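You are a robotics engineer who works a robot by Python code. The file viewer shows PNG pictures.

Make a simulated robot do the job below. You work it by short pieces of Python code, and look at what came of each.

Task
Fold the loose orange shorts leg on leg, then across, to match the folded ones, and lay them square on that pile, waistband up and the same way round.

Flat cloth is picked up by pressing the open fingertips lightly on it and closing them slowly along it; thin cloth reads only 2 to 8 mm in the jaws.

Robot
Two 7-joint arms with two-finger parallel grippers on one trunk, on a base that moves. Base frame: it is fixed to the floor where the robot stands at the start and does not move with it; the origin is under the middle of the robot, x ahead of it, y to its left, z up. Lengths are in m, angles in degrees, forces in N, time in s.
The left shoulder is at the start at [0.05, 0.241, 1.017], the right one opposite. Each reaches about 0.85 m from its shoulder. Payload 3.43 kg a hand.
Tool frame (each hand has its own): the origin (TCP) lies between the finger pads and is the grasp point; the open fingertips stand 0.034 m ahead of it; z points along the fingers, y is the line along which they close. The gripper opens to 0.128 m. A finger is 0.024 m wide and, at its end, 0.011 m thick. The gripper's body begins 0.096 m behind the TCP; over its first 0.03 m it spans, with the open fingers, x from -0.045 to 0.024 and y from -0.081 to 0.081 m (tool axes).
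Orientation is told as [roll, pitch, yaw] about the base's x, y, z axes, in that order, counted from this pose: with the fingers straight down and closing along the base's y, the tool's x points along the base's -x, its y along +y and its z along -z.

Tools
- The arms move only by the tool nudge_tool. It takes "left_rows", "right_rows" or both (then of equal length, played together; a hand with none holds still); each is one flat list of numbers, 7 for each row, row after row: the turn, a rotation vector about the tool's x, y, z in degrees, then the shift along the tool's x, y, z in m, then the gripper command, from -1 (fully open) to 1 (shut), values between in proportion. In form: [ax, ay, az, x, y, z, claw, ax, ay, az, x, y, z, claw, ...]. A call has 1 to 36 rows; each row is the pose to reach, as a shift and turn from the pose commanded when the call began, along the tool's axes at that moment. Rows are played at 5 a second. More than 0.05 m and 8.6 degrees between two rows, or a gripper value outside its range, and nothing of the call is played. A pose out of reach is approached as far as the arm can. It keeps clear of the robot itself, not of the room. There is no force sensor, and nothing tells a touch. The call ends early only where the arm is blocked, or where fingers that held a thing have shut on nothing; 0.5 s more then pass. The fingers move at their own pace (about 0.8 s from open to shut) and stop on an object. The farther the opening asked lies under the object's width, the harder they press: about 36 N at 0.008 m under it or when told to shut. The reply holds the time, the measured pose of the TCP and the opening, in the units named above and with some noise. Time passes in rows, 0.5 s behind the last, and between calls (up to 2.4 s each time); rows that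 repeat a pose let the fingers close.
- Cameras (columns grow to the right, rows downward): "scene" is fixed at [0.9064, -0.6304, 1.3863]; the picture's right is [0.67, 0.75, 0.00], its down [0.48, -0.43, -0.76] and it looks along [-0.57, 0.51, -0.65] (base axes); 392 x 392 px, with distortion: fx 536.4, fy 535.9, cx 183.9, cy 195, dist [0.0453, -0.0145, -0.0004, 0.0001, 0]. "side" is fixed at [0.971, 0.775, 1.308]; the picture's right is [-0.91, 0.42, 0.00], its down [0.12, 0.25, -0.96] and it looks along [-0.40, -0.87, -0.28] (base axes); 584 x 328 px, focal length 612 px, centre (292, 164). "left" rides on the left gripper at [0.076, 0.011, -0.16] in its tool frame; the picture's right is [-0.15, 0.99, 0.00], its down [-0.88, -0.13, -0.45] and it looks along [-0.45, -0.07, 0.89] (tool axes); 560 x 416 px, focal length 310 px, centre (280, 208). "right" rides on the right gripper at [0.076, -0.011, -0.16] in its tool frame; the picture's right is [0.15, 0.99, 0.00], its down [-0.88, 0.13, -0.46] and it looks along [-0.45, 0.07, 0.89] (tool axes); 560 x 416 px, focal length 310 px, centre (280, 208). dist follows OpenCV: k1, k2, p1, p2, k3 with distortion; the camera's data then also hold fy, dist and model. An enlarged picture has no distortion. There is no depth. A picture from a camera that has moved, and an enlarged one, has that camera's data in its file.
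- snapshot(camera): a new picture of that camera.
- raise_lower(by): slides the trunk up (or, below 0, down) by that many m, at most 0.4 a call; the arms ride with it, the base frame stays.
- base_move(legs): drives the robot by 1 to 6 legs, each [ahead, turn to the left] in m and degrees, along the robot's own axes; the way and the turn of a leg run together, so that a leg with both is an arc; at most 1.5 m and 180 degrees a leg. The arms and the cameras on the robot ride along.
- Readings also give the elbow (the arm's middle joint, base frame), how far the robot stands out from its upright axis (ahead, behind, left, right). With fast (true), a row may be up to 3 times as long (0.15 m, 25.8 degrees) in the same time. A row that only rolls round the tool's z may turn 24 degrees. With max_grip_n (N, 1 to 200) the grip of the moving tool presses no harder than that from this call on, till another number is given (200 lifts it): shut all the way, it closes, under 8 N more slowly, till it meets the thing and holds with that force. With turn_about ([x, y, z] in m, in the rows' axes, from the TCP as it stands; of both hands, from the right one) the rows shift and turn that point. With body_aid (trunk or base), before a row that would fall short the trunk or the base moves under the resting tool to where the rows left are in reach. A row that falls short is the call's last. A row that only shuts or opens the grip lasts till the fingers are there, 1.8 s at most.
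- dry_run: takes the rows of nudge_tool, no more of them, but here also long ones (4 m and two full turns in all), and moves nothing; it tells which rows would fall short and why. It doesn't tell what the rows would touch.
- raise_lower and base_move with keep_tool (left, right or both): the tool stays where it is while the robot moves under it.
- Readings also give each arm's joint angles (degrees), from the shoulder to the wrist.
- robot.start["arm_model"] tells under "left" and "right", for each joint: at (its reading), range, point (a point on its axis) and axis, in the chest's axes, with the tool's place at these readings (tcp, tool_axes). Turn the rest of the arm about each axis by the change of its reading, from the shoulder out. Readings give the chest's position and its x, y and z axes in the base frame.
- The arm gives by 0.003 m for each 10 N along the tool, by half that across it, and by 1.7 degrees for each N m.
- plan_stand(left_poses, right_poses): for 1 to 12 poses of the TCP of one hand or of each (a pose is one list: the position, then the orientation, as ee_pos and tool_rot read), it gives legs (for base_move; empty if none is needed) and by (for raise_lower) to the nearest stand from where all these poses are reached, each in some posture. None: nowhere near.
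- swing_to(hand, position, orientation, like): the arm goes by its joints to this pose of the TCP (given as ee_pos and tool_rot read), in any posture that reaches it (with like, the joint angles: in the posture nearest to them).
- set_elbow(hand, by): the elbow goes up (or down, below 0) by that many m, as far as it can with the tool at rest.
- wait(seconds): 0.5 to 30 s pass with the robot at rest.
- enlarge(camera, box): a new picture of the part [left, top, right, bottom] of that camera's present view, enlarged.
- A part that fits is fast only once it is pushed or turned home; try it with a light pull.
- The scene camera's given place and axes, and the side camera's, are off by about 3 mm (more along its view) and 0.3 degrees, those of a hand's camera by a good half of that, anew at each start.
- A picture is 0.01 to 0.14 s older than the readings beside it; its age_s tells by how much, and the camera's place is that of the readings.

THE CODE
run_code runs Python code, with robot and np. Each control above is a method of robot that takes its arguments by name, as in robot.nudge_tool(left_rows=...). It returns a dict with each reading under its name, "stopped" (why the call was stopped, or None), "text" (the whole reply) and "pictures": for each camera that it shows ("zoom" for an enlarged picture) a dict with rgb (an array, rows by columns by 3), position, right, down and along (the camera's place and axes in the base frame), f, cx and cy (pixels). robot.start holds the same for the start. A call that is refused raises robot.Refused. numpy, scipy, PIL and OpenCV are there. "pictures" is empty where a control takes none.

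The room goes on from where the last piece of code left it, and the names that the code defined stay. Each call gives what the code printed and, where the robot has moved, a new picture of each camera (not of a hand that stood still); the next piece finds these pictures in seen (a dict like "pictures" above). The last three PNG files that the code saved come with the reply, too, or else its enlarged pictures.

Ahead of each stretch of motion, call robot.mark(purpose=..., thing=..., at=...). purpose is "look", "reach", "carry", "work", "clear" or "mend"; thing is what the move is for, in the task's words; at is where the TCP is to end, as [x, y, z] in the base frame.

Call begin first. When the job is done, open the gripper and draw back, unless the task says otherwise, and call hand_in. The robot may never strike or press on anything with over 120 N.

Request:
begin()

```text
The code runs in /workdir/runs/start0.
t: 0.0
left_ee_pos: [0.4401, 0.0183, 1.0415]
left_tool_rot: [0.0, -0.1, 0.0]
left_grip_width: 0.128
left_joint angles: [133.9, 8.1, -106.1, 71.3, 133.5, -96.9, 59.5]
left_elbow: [0.277, 0.266, 1.228]
right_ee_pos: [0.3188, -0.303, 1.0581]
right_tool_rot: [0.3, 0.1, 0.0]
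right_grip_width: 0.128
right_joint angles: [-5.8, 128.2, 39.7, 107.9, -42.7, 102.1, -140.8]
right_elbow: [0.086, -0.477, 1.216]
trunk travel left (down, up): [-0.188, 0.213]
robot x, y, heading: [0.0011, 0.0008, 0.1]
stands out: [0.49, 0.28, 0.34, 0.55]
chest position: [-0.0, 0.0, 1.0171]
chest axes: [[1.0, 0.0, 0.0], [0.0, 1.0, 0.0], [0.0, 0.0, 1.0]]
at 0 s; pictures: scene, right, left, side
```

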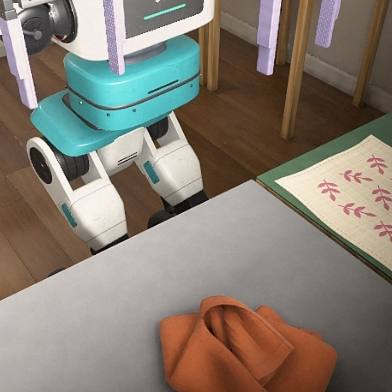

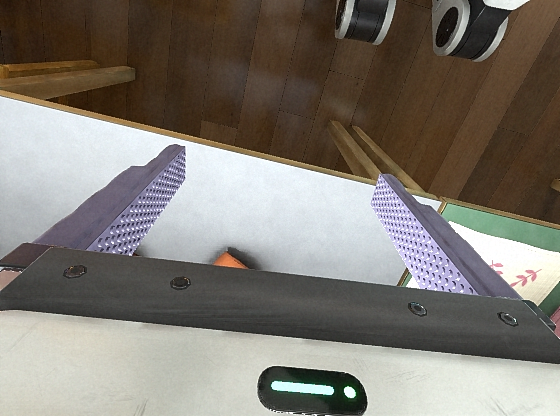

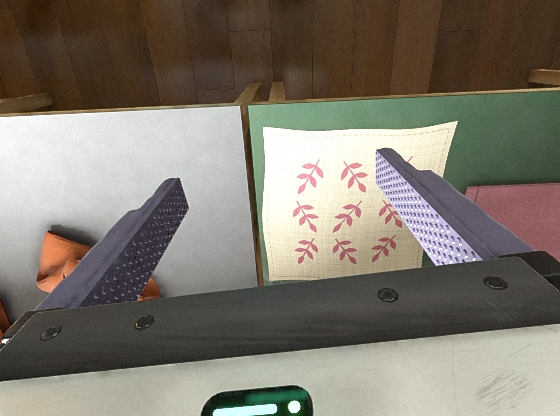

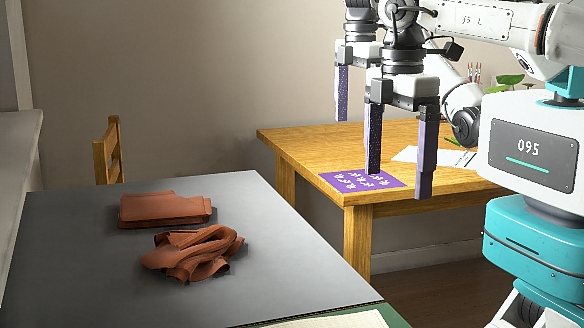

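```python
import numpy as np, cv2
from PIL import Image
print(robot.start.keys())
for k,v in robot.start['pictures'].items():
    print(k,{a:b for a,b in v.items() if a!='rgb'})
print(robot.start['arm_model'])
r=robot.enlarge(camera='side',box=[100,170,280,300])
Image.fromarray(r['pictures']['zoom']['rgb']).save('a.png')
print({a:b for a,b in r['pictures']['zoom'].items() if a!='rgb'}, r['pictures']['zoom']['rgb'].shape)
r=robot.enlarge(camera='scene',box=[140,240,360,392])
Image.fromarray(r['pictures']['zoom']['rgb']).save('b.png')
r=robot.enlarge(camera='side',box=[105,175,225,240])
Image.fromarray(r['pictures']['zoom']['rgb']).save('c.png')
```

```text
dict_keys(['stopped', 'text', 't', 'left_ee_pos', 'left_tool_rot', 'left_grip_width', 'left_joint angles', 'left_elbow', 'right_ee_pos', 'right_tool_rot', 'right_grip_width', 'right_joint angles', 'right_elbow', 'trunk travel left (down, up)', 'robot x, y, heading', 'stands out', 'chest position', 'chest axes', 'pictures', 'arm_model'])
scene {'position': array([ 0.9064, -0.6304,  1.3863]), 'right': array([0.6663, 0.7457, 0.    ]), 'down': array([ 0.4825, -0.4311, -0.7625]), 'along': array([-0.5685,  0.5081, -0.647 ]), 'f': 536.4, 'cx': 183.9, 'cy': 195.0, 'fy': 535.9, 'dist': array([ 0.0453, -0.0145, -0.0004,  0.0001,  0.    ]), 'model': 'radial', 'age_s': 0.105}
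right {'position': array([ 0.2431, -0.315 ,  1.2178]), 'right': array([-0.1445,  0.9895,  0.0067]), 'down': array([0.8815, 0.1257, 0.4551]), 'along': array([ 0.4494,  0.0716, -0.8904]), 'f': 310.4, 'cx': 280.0, 'cy': 208.0, 'age_s': 0.111}
left {'position': array([0.365 , 0.0289, 1.2016]), 'right': array([0.1486, 0.9889, 0.001 ]), 'down': array([ 0.8796, -0.1326,  0.4568]), 'along': array([ 0.4519, -0.067 , -0.8895]), 'f': 310.4, 'cx': 280.0, 'cy': 208.0, 'age_s': 0.126}
side {'position': array([0.971, 0.775, 1.308]), 'right': array([-0.9074,  0.4202,  0.    ]), 'down': array([ 0.1168,  0.2523, -0.9606]), 'along': array([-0.4036, -0.8717, -0.2781]), 'f': 612.1, 'cx': 292.0, 'cy': 164.0, 'age_s': 0.121}
{'left': {'at': [133.88, 8.15, -106.1, 71.26, 133.48, -96.9, 59.45], 'range': [[-66.0, 170.0], [-23.0, 147.0], [-147.0, 147.0], [2.0, 144.0], [-164.0, 164.0], [-115.0, 115.0], [-172.0, 172.0]], 'point': [[0.05, 0.1767, 0.0], [0.05, 0.2411, 0.0], [0.1164, 0.2543, 0.0638], [0.277, 0.2661, 0.2106], [0.3371, 0.1928, 0.2358], [0.4399, 0.0183, 0.2604], [0.44, 0.0183, 0.2054]], 'axis': [[0.0, -1.0, 0.0], [-0.6931, 0.0, 0.7208], [-0.7135, -0.1417, -0.6862], [0.6377, 0.2745, -0.7198], [-0.5042, 0.8551, -0.1206], [-0.8614, -0.508, -0.0009], [-0.0009, -0.0001, 1.0]], 'slides': [False, False, False, False, False, False, False], 'tcp': [0.4401, 0.0183, 0.0244], 'tool_axes': [[-1.0, 0.0003, -0.0009], [0.0003, 1.0, 0.0001], [0.0009, 0.0001, -1.0]]}, 'right': {'at': [-5.83, 128.17, 39.7, 107.88, -42.68, 102.15, -140.76], 'range': [[-66.0, 170.0], [-23.0, 147.0], [-147.0, 147.0], [2.0, 144.0], [-164.0, 164.0], [-115.0, 115.0], [-172.0, 172.0]], 'point': [[0.05, -0.1768, 0.0], [0.05, -0.2412, 0.0], [0.0558, -0.3143, 0.0572], [0.0858, -0.477, 0.199], [0.1647, -0.4303, 0.2337], [0.3193, -0.3044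, 0.277], [0.3192, -0.3041, 0.222]], 'axis': [[0.0, -1.0, 0.0], [-0.9948, 0.0, 0.1016], [0.0628, -0.7862, 0.6148], [-0.574, 0.4755, 0.6666], [0.7577, 0.617, 0.2123], [-0.6324, 0.7746, 0.0057], [-0.0021, 0.0057, -1.0]], 'slides': [False, False, False, False, False, False, False], 'tcp': [0.3188, -0.3031, 0.041], 'tool_axes': [[-1.0, 0.0002, 0.0021], [0.0002, 1.0, 0.0057], [-0.0021, 0.0057, -1.0]]}}
{'position': array([0.971, 0.775, 1.308]), 'right': array([-0.9074,  0.4202,  0.    ]), 'down': array([ 0.1168,  0.2523, -0.9606]), 'along': array([-0.4036, -0.8717, -0.2781]), 'f': 1544.3, 'cx': 549.4, 'cy': -15.1, 'age_s': 0.121} (328, 584, 3)
at 0 s; pictures: a.png, b.png, c.png
```

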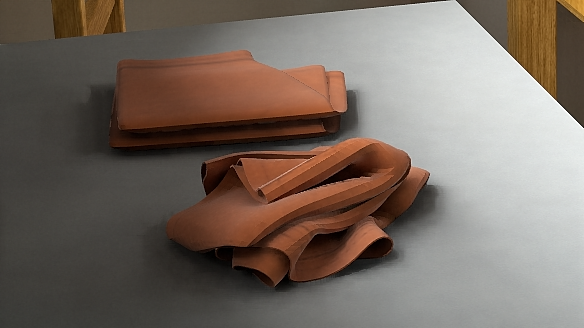

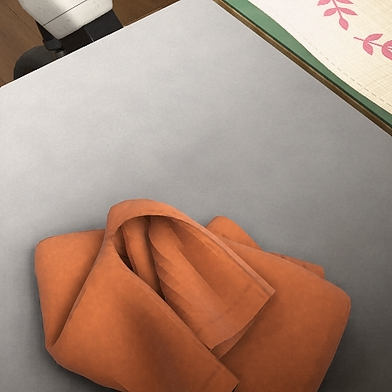

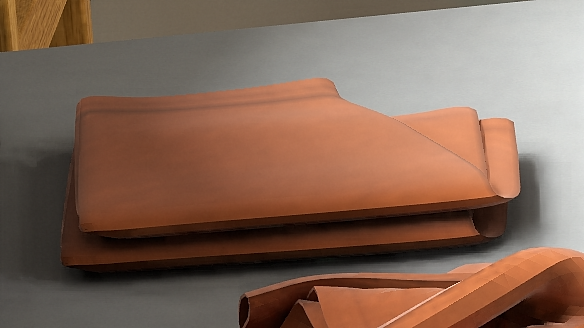

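```python
from scipy.spatial.transform import Rotation as Rot
def ray(c,u,v):
    fy=c.get('fy',c['f'])
    x=(u-c['cx'])/c['f']; y=(v-c['cy'])/fy
    if 'dist' in c:
        K=np.array([[c['f'],0,c['cx']],[0,fy,c['cy']],[0,0,1]])
        x,y=cv2.undistortPoints(np.array([[[u,v]]],float),K,np.array(c['dist']))[0,0]
    d=x*c['right']+y*c['down']+c['along']
    return np.array(c['position']),d/np.linalg.norm(d)
def onz(c,u,v,z):
    p,d=ray(c,u,v); return p+d*(z-p[2])/d[2]
def tri(*obs):
    A=np.zeros((3,3));b=np.zeros(3);R=[]
    for c,u,v in obs:
        p,d=ray(c,u,v);M=np.eye(3)-np.outer(d,d);A+=M;b+=M@p;R.append((p,M))
    X=np.linalg.solve(A,b)
    return X,[round(float(np.linalg.norm(M@(X-p))),4) for p,M in R]
def proj(c,P):
    P=np.asarray(P,float);q=P-c['position']
    z=q@c['along'];x=q@c['right']/z;y=q@c['down']/z
    if 'dist' in c:
        k=c['dist'];r2=x*x+y*y;s=1+k[0]*r2+k[1]*r2*r2
        x,y=x*s+2*k[2]*x*y+k[3]*(r2+2*x*x),y*s+k[2]*(r2+2*y*y)+2*k[3]*x*y
    return np.stack([c['cx']+c['f']*x,c['cy']+c.get('fy',c['f'])*y],-1)
np.set_printoptions(precision=4,suppress=True)
S=robot.start['pictures']
print(tri((S['scene'],255,180),(S['side'],384,301),(S['left'],243,106),(S['right'],441,201)))
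for n in S: Image.fromarray(S[n]['rgb']).resize((S[n]['rgb'].shape[1]*2,S[n]['rgb'].shape[0]*2),Image.LANCZOS).save(f's_{n}.png')
```

```text
(array([ 0.4221, -0.0285,  0.7778]), [0.0036, 0.003, 0.0021, 0.0047])
at 0 s; pictures: s_right.png, s_left.png, s_side.png
```

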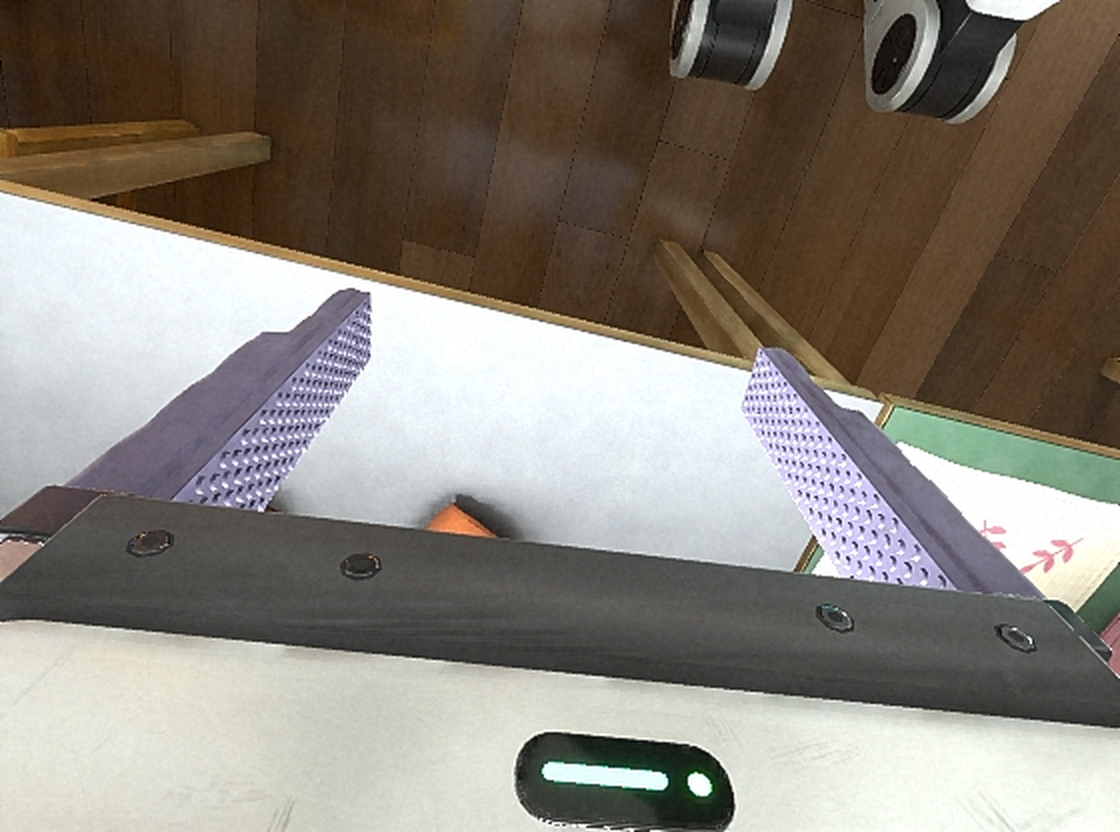

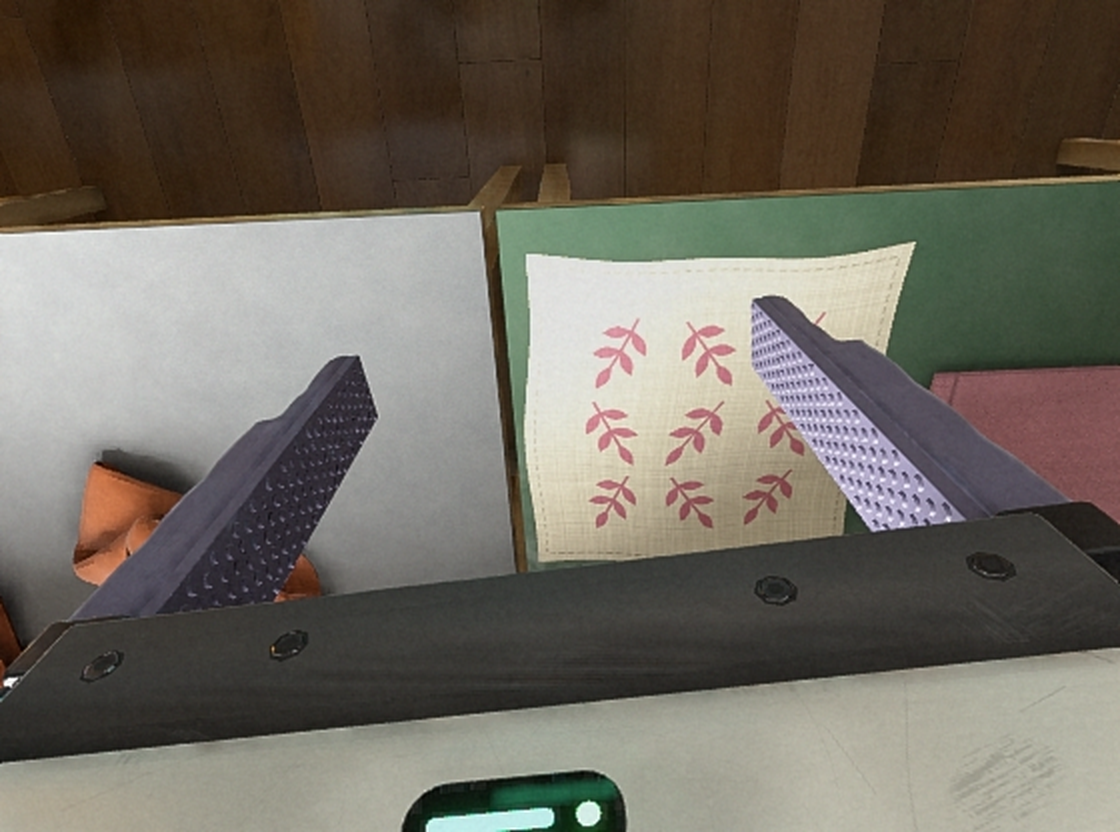

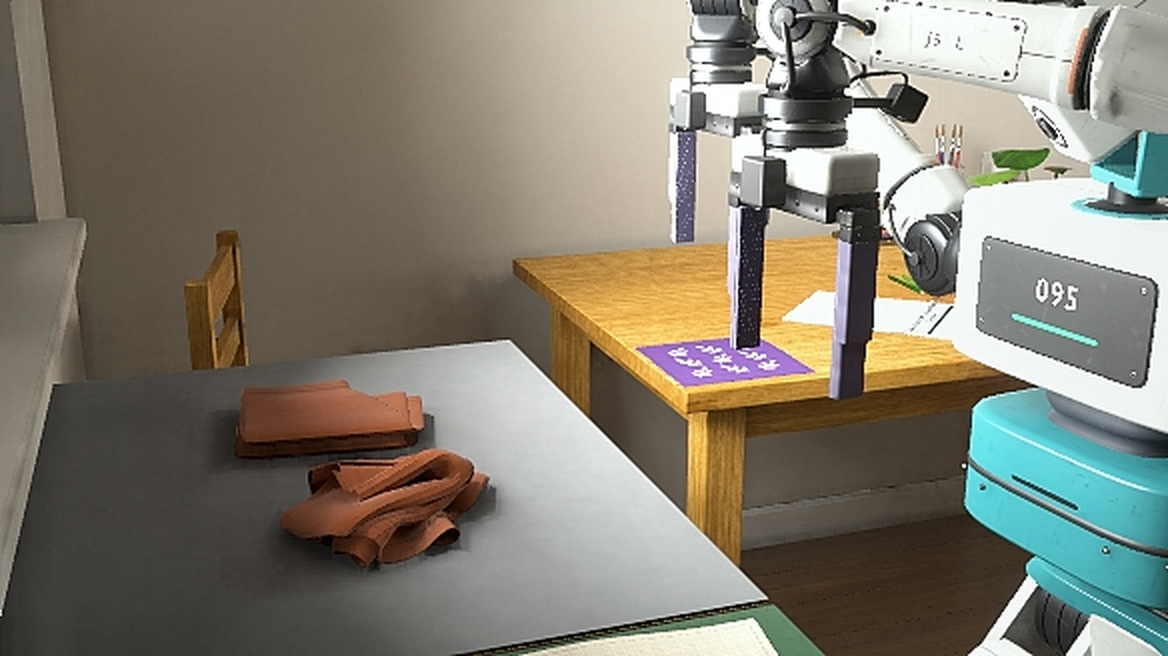

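```python
ZT=0.778
for n,pts in dict(side=[(384,301),(255,170),(27,192),(0,305),(120,197),(121,222),(118,228),(211,216),(210,198),(173,191),(140,262),(243,242),(185,283),(228,268)],
  scene=[(255,180),(0,300),(392,290),(160,322),(336,350),(263,307)],left=[(243,106),(0,116),(257,285),(50,231)],right=[(441,201),(0,95),(228,251)]).items():
    for p in pts: print(n,p,onz(S[n],*p,ZT))
def topview(c,x0,x1,y0,y1,z=None,res=0.001,grid=0.05):
    z=ZT if z is None else z
    xs=np.arange(x1,x0,-res);ys=np.arange(y1,y0,-res)
    X,Y=np.meshgrid(xs,ys,indexing='ij')
    P=np.stack([X,Y,np.full_like(X,z)],-1)
    uv=proj(c,P).astype(np.float32)
    im=cv2.remap(c['rgb'],uv[...,0],uv[...,1],cv2.INTER_CUBIC)
    im[((P-c['position'])@c['along'])<=0]=0
    im=np.ascontiguousarray(im)
    if grid:
        ov=im.copy()
        for x in np.arange(np.ceil(x0/grid)*grid,x1,grid):
            r=int(round((x1-x)/res));cv2.line(ov,(0,r),(im.shape[1],r),(0,255,255),1);cv2.putText(im,'%.2f'%x,(2,r-2),0,0.4,(255,255,0),1);cv2.putText(ov,'%.2f'%x,(2,r-2),0,0.4,(255,255,0),1)
        for y in np.arange(np.ceil(y0/grid)*grid,y1,grid):
            cc=int(round((y1-y)/res));cv2.line(ov,(cc,0),(cc,im.shape[0]),(0,255,255),1);cv2.putText(im,'%.2f'%y,(cc+2,12),0,0.4,(255,255,0),1);cv2.putText(ov,'%.2f'%y,(cc+2,12),0,0.4,(255,255,0),1)
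        im=cv2.addWeighted(im,0.75,ov,0.25,0)
    return im
Image.fromarray(topview(S['side'],0.3,1.15,-1.15,0.05)).save('a.png')
Image.fromarray(topview(S['scene'],0.3,1.15,-1.15,0.05)).save('b.png')
```

```text
side (384, 301) [ 0.4187 -0.0334  0.778 ]
side (255, 170) [ 0.3302 -0.8741  0.778 ]
side (27, 192) [ 0.9621 -0.94    0.778 ]
side (0, 305) [ 1.0306 -0.3012  0.778 ]
side (120, 197) [ 0.7423 -0.7933  0.778 ]
side (121, 222) [ 0.7714 -0.6108  0.778 ]
side (118, 228) [ 0.7842 -0.5758  0.778 ]
side (211, 216) [ 0.5679 -0.5597  0.778 ]
side (210, 198) [ 0.5304 -0.6864  0.778 ]
side (173, 191) [ 0.6038 -0.7833  0.778 ]
side (140, 262) [ 0.7752 -0.3732  0.778 ]
side (243, 242) [ 0.5527 -0.3805  0.778 ]
side (185, 283) [ 0.7176 -0.2467  0.778 ]
side (228, 268) [ 0.6241 -0.2732  0.778 ]
scene (255, 180) [ 0.4264 -0.0287  0.778 ]
scene (0, 300) [ 0.37   -0.5003  0.778 ]
scene (392, 290) [ 0.7296 -0.0703  0.778 ]
scene (160, 322) [ 0.5505 -0.3561  0.778 ]
scene (336, 350) [ 0.7363 -0.213   0.778 ]
scene (263, 307) [ 0.6272 -0.232   0.778 ]
left (243, 106) [ 0.4241 -0.0287  0.778 ]
left (0, 116) [ 0.3886 -0.3509  0.778 ]
left (257, 285) [ 0.7247 -0.0656  0.778 ]
left (50, 231) [ 0.5663 -0.3715  0.778 ]
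right (441, 201) [ 0.4169 -0.0297  0.778 ]
right (0, 95) [ 0.3503 -0.6739  0.778 ]
right (228, 251) [ 0.5593 -0.3557  0.778 ]
at 0 s; pictures: a.png, b.png
```

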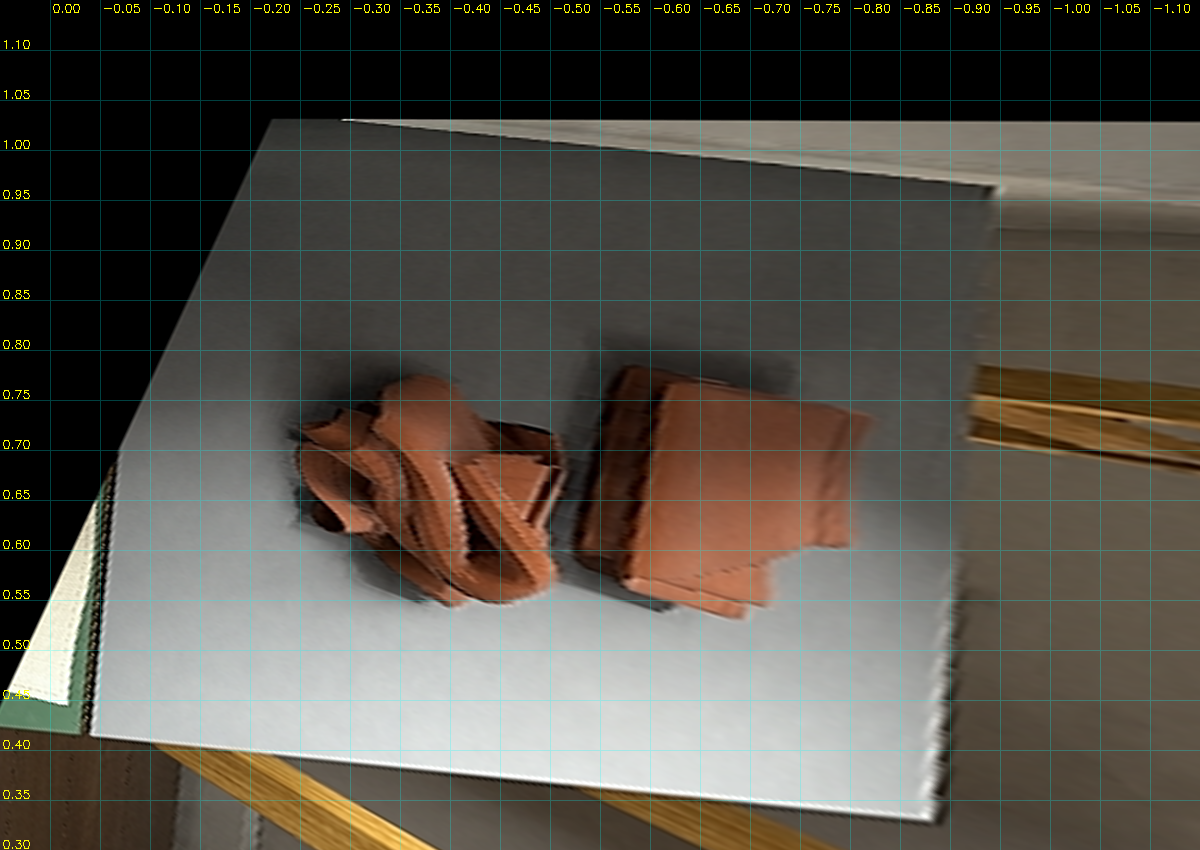

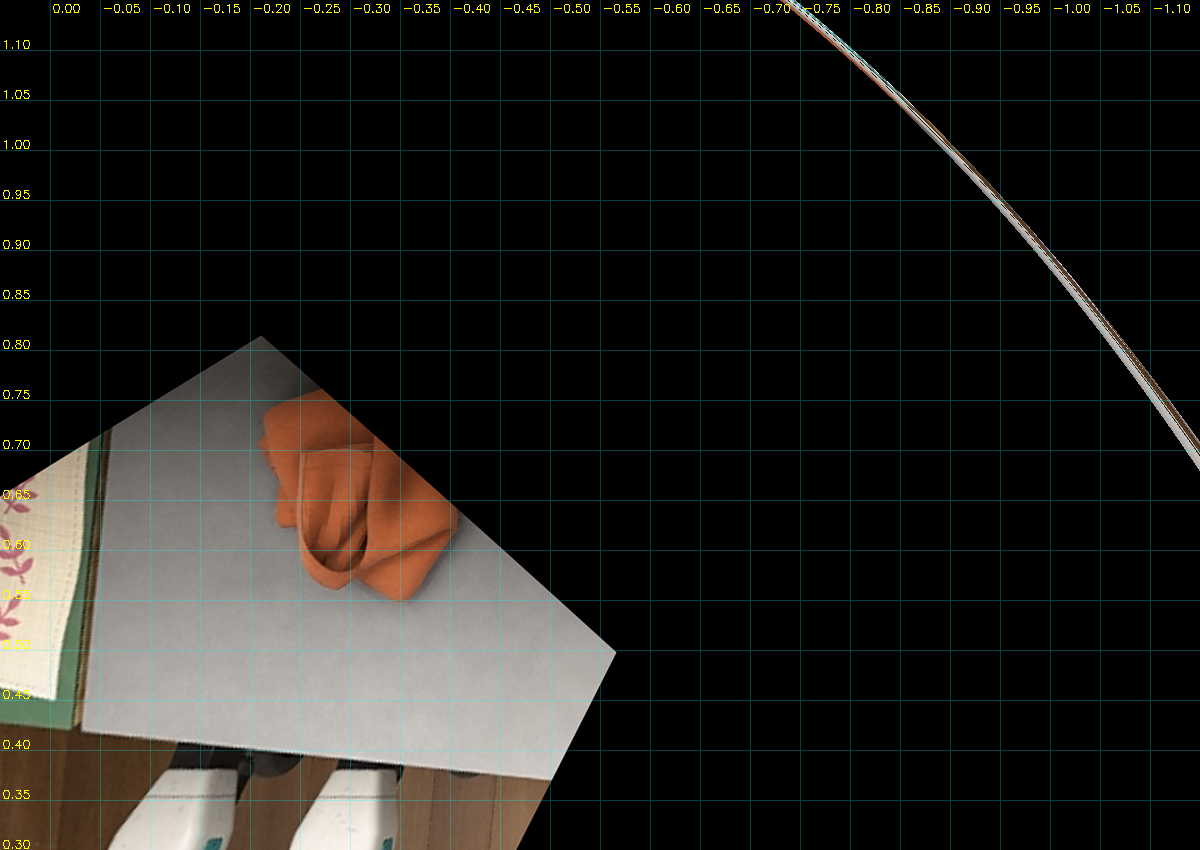

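```python
def zoom(cam,box,name,scale=2):
    r=robot.enlarge(camera=cam,box=box);z=r['pictures']['zoom']
    im=Image.fromarray(z['rgb'])
    if name: im.resize((int(im.width*scale),int(im.height*scale)),Image.LANCZOS).save(name)
    return z
z1=zoom('side',[132,215,256,290],'a.png')
z2=zoom('scene',[155,285,345,392],'b.png',3)
z3=zoom('side',[112,182,222,238],'c.png')
```

```text
at 0 s; pictures: a.png, b.png, c.png
```

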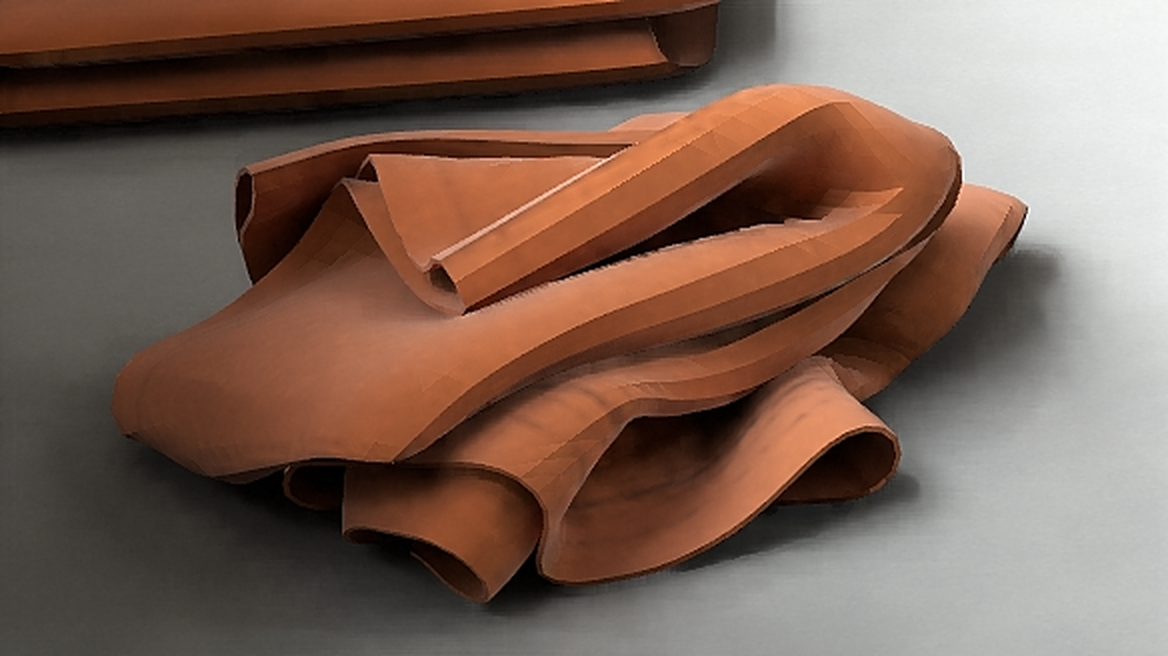

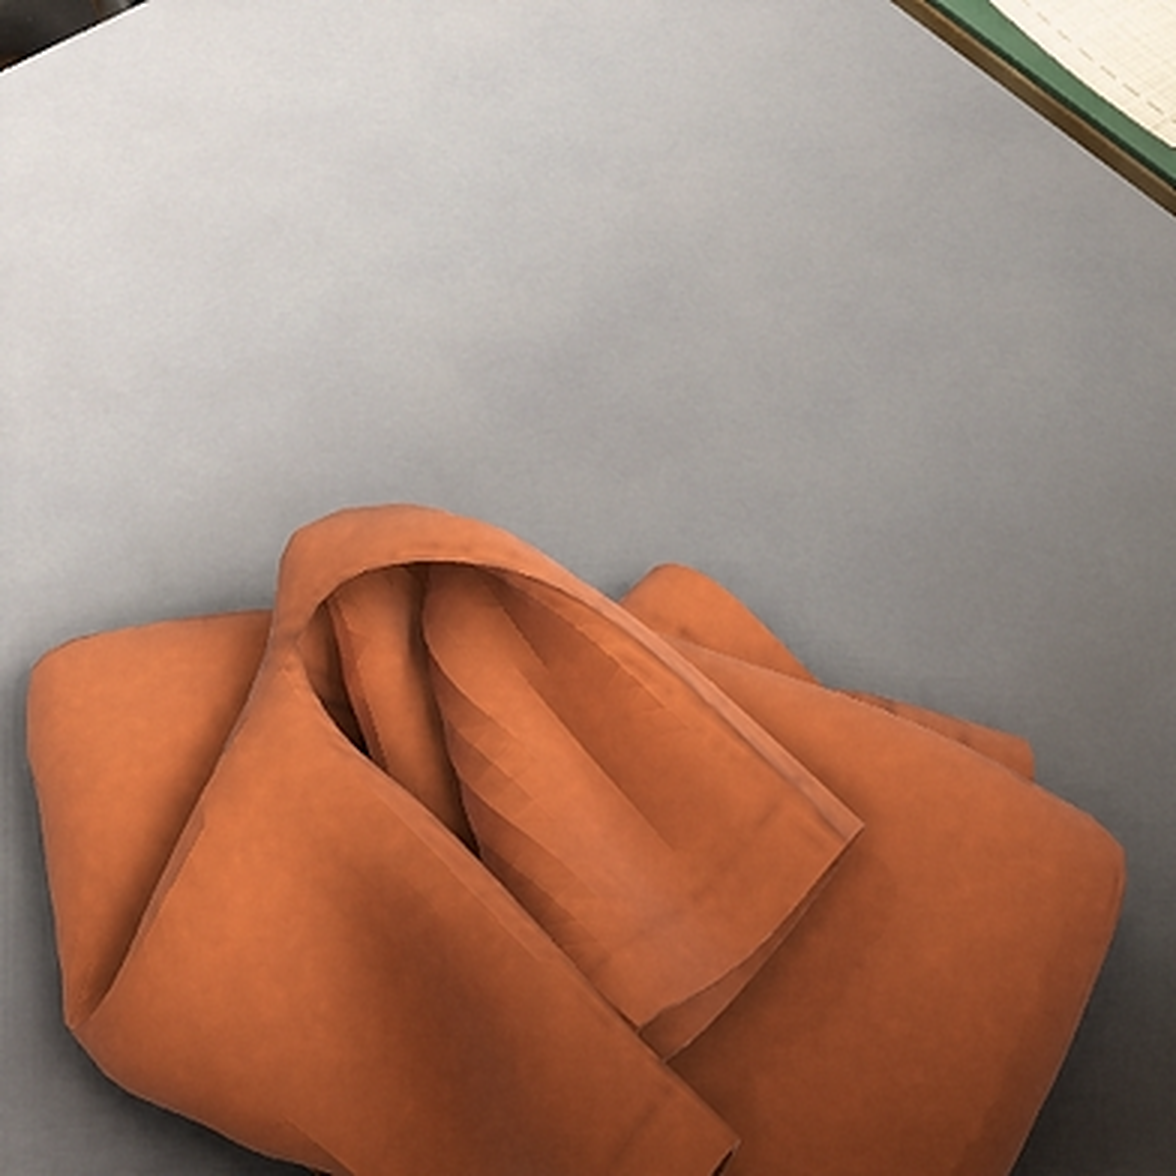

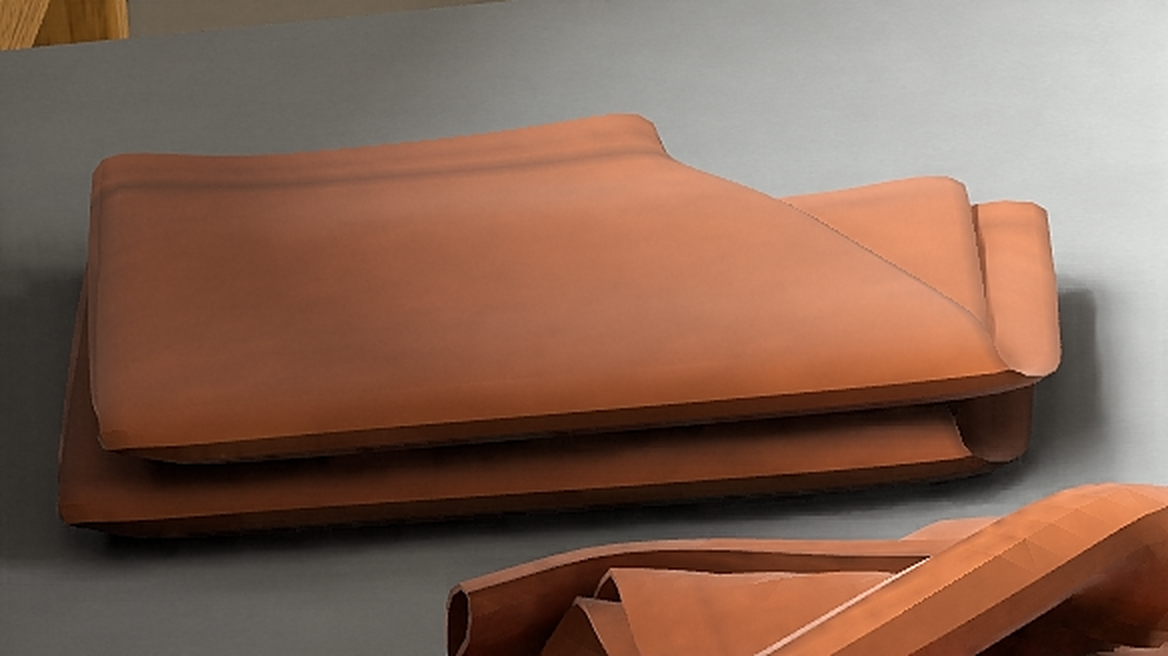

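```python
for p in [(344,197),(257,130),(490,190)]:
    print(p,[onz(S['side'],*p,z) for z in (0.72,0.76,0.8)])
# body points
print('hip',tri((S['scene'],120,88),(S['side'],520,243)))
print('tablelegs',onz(S['right'],130,73,0),onz(S['right'],332,122,0),onz(S['left'],255,83,0))
for z in (0.3,0.4): print('knee',onz(S['right'],360,42,z),onz(S['right'],465,60,z))
T0=np.array([0.421,-0.029]);TH=np.radians(-6.1)
U=np.array([np.cos(TH),np.sin(TH)]);V=np.array([-np.sin(TH),np.cos(TH)])
def W(u,v,z=None):
    p=T0+u*U+v*V
    return p if z is None else np.array([p[0],p[1],z])
def UV(p): 
    q=np.asarray(p)[...,:2]-T0; return np.stack([q@U,q@V],-1)
print(W(-0.215,-0.36))
print(robot.plan_stand(left_poses=[[0.7,-0.25,0.82,0,0,-6],[0.5,-0.08,0.82,0,0,-6]],right_poses=[[0.75,-0.65,0.85,0,0,-6],[0.7,-0.35,0.82,0,0,-6]]))
z=zoom('side',[440,150,584,328],'a.png',2)
z=zoom('scene',[0,20,240,290],'b.png',2)
```

```text
(344, 197) [array([ 0.1254, -0.6909,  0.72  ]), array([ 0.183 , -0.5911,  0.76  ]), array([ 0.2405, -0.4914,  0.8   ])]
(257, 130) [array([ 0.0338, -1.6052,  0.72  ]), array([ 0.0976, -1.4433,  0.76  ]), array([ 0.1613, -1.2814,  0.8   ])]
(490, 190) [array([-0.3052, -0.5619,  0.72  ]), array([-0.2184, -0.4709,  0.76  ]), array([-0.1316, -0.38  ,  0.8   ])]
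hip (array([ 0.0744, -0.0625,  0.8219]), [0.0088, 0.0088])
tablelegs [ 0.3947 -0.8296  0.    ] [ 0.4601 -0.0721  0.    ] [ 0.4609 -0.0755  0.    ]
knee [ 0.1951 -0.1047  0.3   ] [0.1957 0.1853 0.3   ]
knee [ 0.2003 -0.1276  0.4   ] [0.2008 0.1307 0.4   ]
[ 0.169  -0.3641]
{'stopped': None, 'text': 'legs: [[0.0, -53.1], [0.375, 0.0], [0.0, 53.1]]\nby: 0.1', 'legs': [[0.0, -53.1], [0.375, 0.0], [0.0, 53.1]], 'by': 0.1, 'pictures': {}}
at 0 s; pictures: scene, side, a.png, b.png
```

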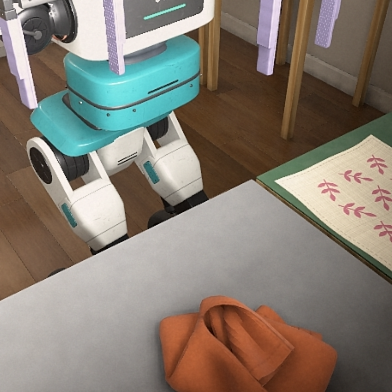

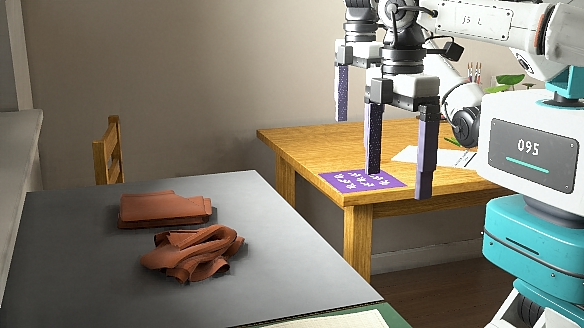

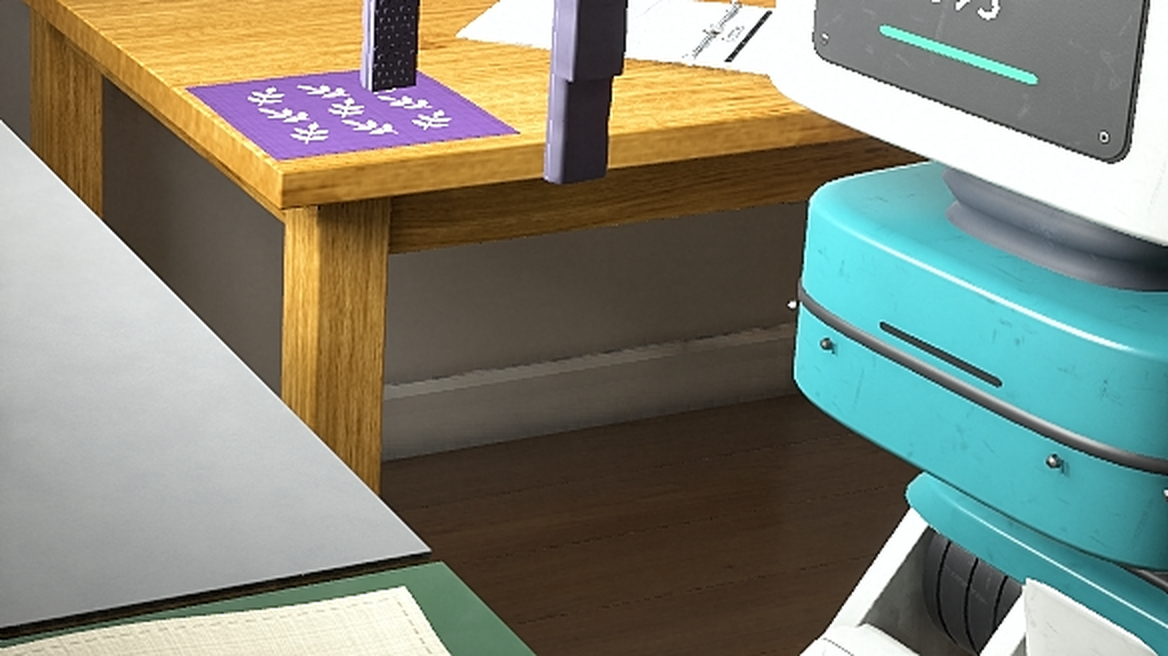

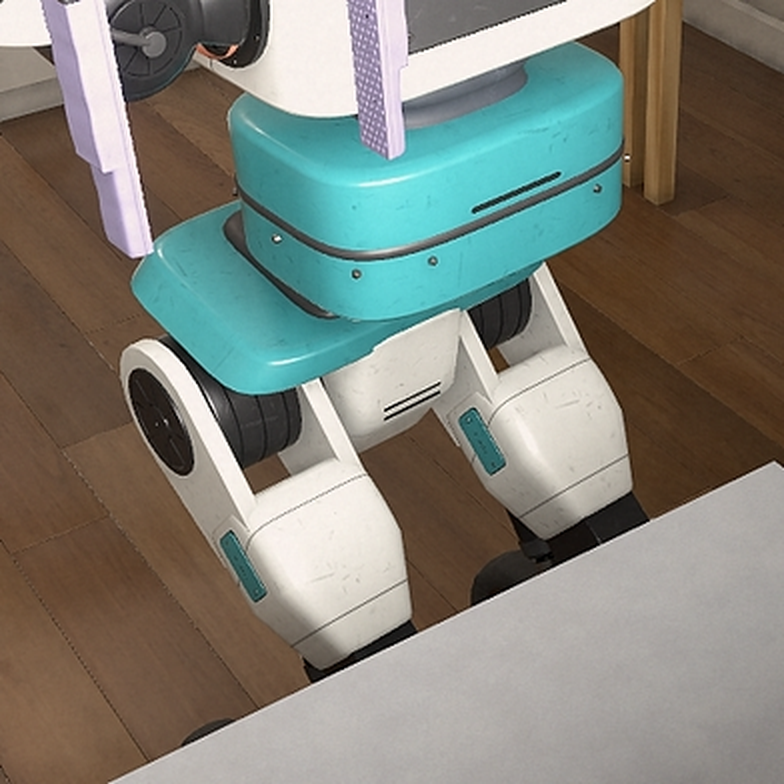

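```python
robot.mark(purpose='reach',thing='loose orange shorts',at=[0.63,-0.29,1.04])
r=robot.base_move(legs=[[0,-80],[0.104,0],[0.25,73.8]])
print(r['text'])
last=r
```

```text
t: 7.9
left_ee_pos: [0.6296, -0.2829, 1.0415]
left_tool_rot: [0.0, 0.0, -5.5]
left_grip_width: 0.128
left_joint angles: [133.8, 8.2, -105.9, 71.3, 133.3, -97.0, 59.6]
left_elbow: [0.492, -0.02, 1.227]
right_ee_pos: [0.478, -0.5905, 1.0578]
right_tool_rot: [0.3, 0.1, -5.5]
right_grip_width: 0.128
right_joint angles: [-5.8, 128.2, 39.7, 108.0, -42.7, 102.1, -140.7]
right_elbow: [0.23, -0.742, 1.216]
trunk travel left (down, up): [-0.188, 0.213]
robot x, y, heading: [0.1919, -0.2576, -5.4]
stands out: [0.49, 0.28, 0.33, 0.55]
chest position: [0.19, -0.2585, 1.0171]
chest axes: [[0.9954, -0.0963, 0.0002], [0.0963, 0.9954, 0.0], [-0.0002, 0.0, 1.0]]
at 8 s; pictures: scene, right, left, side
```

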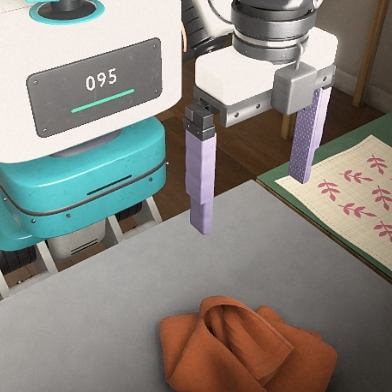

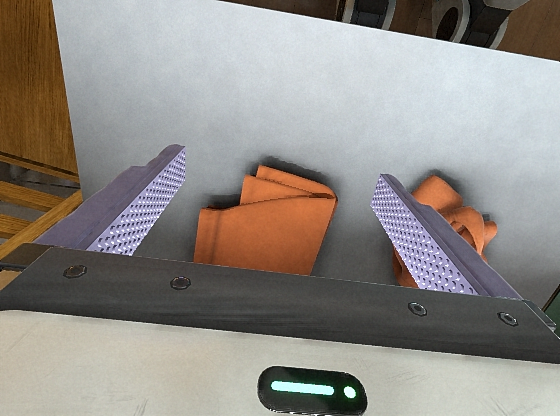

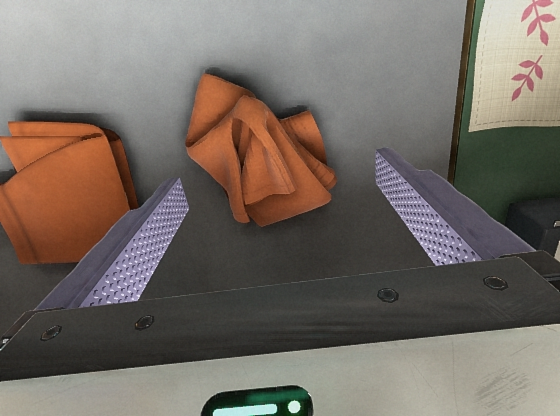

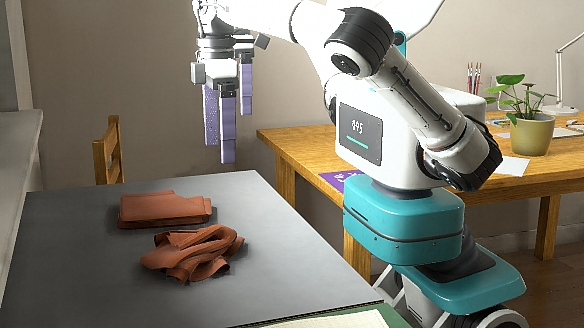

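```python
P1=dict(seen)
zl=zoom('left',[160,60,380,235],'a.png',2)
zp=zoom('left',[0,100,200,280],'b.png',2)
zr=zoom('right',[180,145,360,285],'c.png',2)
```

```text
at 8 s; pictures: a.png, b.png, c.png
```

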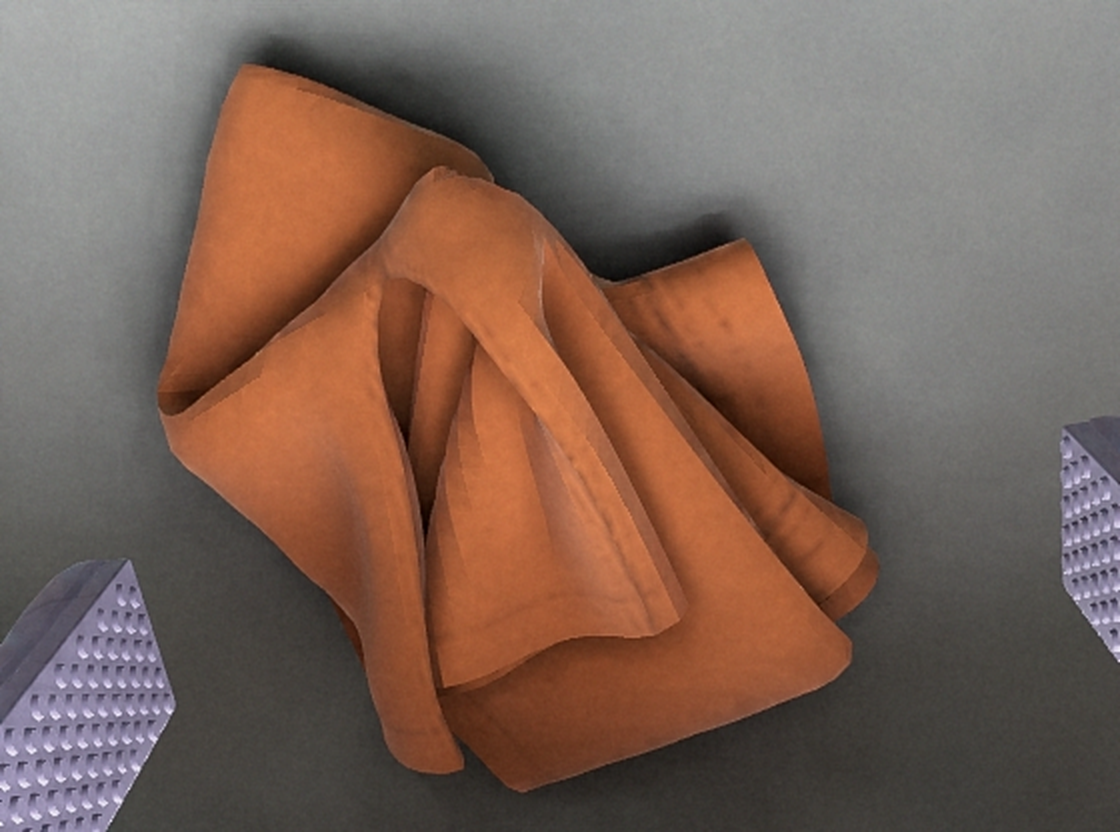

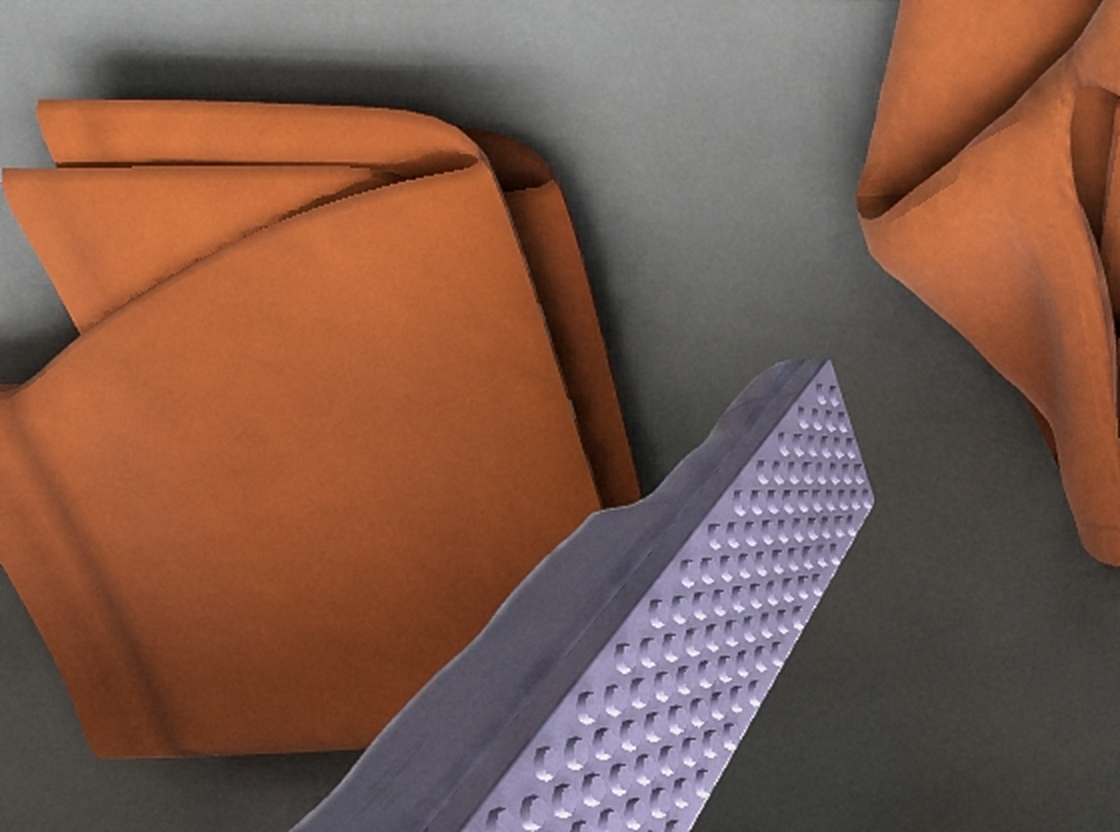

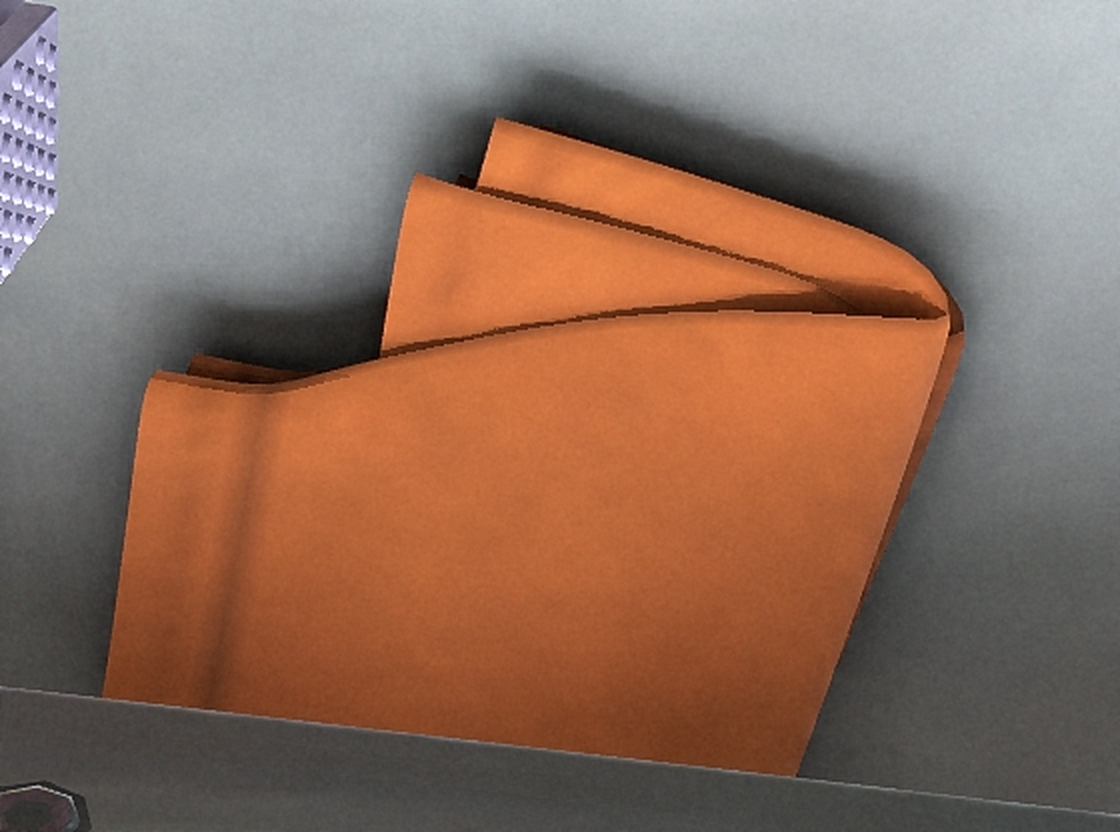

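```python
def T(*obs,s=2):
    X,e=tri(*[(c,u/(3 if c is z2 else s),v/(3 if c is z2 else s)) for c,u,v in obs]);return X,UV(X),e
print('waist inner',T((zp,98,757),(z3,105,158)))
print('waist outer',T((zr,152,373),(z3,640,115)))
print('hem up',T((zr,415,175),(zp,4,170),(z3,955,178)))
print('hem low',T((zr,497,119),(zp,40,102),(z3,1040,203)))
print('fold outer',T((zr,945,318),(zp,480,157),(z3,1015,365)))
print('heap: hem corner A',T((zl,682,615),(z2,862,825),(z1,440,275)))
print('heap: hem corner B',T((zl,460,768),(z2,738,1142),(z1,245,175)))
print('heap: near corner',T((zl,245,68),(z2,35,670),(z1,1025,205)))
print('heap: top',T((zl,440,170),(z2,300,530),(z1,950,150)))
print('heap: wb1',T((zl,745,240),(z2,670,568),(z1,895,440)))
print('heap: wb2',T((zl,865,530),(z2,1028,745),(z1,535,485)))
print('heap: wb3',T((zl,876,570),(z1,545,570)))
print('heap: far left',T((zl,850,655),(z2,1120,860),(z1,395,462)))
print('heap: far right',T((zl,520,790),(z1,115,410)))
def tv(c,u0,u1,v0,v1,z=None,res=0.0005,grid=0.05):
    z=ZT if z is None else z
    us=np.arange(u1,u0,-res);vs=np.arange(v1,v0,-res)
    A,B=np.meshgrid(us,vs,indexing='ij')
    P=np.stack([T0[0]+A*U[0]+B*V[0],T0[1]+A*U[1]+B*V[1],np.full_like(A,z)],-1)
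    uv=proj(c,P).astype(np.float32)
    im=cv2.remap(c['rgb'],uv[...,0],uv[...,1],cv2.INTER_CUBIC)
    im[((P-c['position'])@c['along'])<=0]=0
    im=np.ascontiguousarray(im)
    if grid:
        ov=im.copy()
        for x in np.arange(np.ceil(u0/grid)*grid,u1,grid):
            r=int(round((u1-x)/res));cv2.line(ov,(0,r),(im.shape[1],r),(0,255,255),1)
            for q in (im,ov):cv2.putText(q,'%.2f'%x,(2,r-2),0,0.45,(255,255,0),1)
        for y in np.arange(np.ceil(v0/grid)*grid,v1,grid):
            cc=int(round((v1-y)/res));cv2.line(ov,(cc,0),(cc,im.shape[0]),(0,255,255),1)
            for q in (im,ov):cv2.putText(q,'%.2f'%y,(cc+2,12),0,0.45,(255,255,0),1)
        im=cv2.addWeighted(im,0.8,ov,0.2,0)
    return im
def save(im,n): Image.fromarray(im).save(n)
save(tv(P1['left'],0,0.55,-0.8,0.05,z=0.83,res=0.0007),'a.png')
save(tv(P1['right'],0,0.55,-0.8,0.05,z=0.83,res=0.0007),'b.png')
```

```text
waist inner (array([ 0.7474, -0.73  ,  0.8078]), array([ 0.399 , -0.6624]), [0.0014, 0.0014])
waist outer (array([ 0.6209, -0.701 ,  0.8063]), array([ 0.2702, -0.6469]), [0.0046, 0.0046])
hem up (array([ 0.5648, -0.635 ,  0.8048]), array([ 0.2074, -0.5873]), [0.0039, 0.0023, 0.0017])
hem low (array([ 0.5506, -0.6157,  0.8026]), array([ 0.1912, -0.5696]), [0.0038, 0.0026, 0.0013])
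fold outer (array([ 0.5931, -0.5036,  0.808 ]), array([ 0.2216, -0.4536]), [0.0019, 0.0023, 0.0005])
heap: hem corner A (array([ 0.7178, -0.2855,  0.8354]), array([ 0.3224, -0.2235]), [0.0014, 0.0009, 0.0011])
heap: hem corner B (array([ 0.7457, -0.3551,  0.8384]), array([ 0.3575, -0.2897]), [0.0008, 0.0, 0.0009])
heap: near corner (array([ 0.5589, -0.3614,  0.7935]), array([ 0.1724, -0.3158]), [0.0016, 0.0016, 0.0027])
heap: top (array([ 0.5919, -0.3152,  0.8317]), array([ 0.2004, -0.2664]), [0.0005, 0.0007, 0.0008])
heap: wb1 (array([ 0.6325, -0.2443,  0.7975]), array([ 0.2332, -0.1916]), [0.0019, 0.0026, 0.0021])
heap: wb2 (array([ 0.7164, -0.2297,  0.8094]), array([ 0.3151, -0.1682]), [0.0007, 0.0029, 0.0024])
heap: wb3 (array([ 0.7236, -0.2244,  0.7986]), array([ 0.3216, -0.1621]), [0.0095, 0.0095])
heap: far left (array([ 0.7466, -0.241 ,  0.8163]), array([ 0.3463, -0.1762]), [0.0027, 0.0037, 0.0057])
heap: far right (array([ 0.7809, -0.3495,  0.791 ]), array([ 0.392 , -0.2804]), [0.0029, 0.0029])
at 8 s; pictures: a.png, b.png
```

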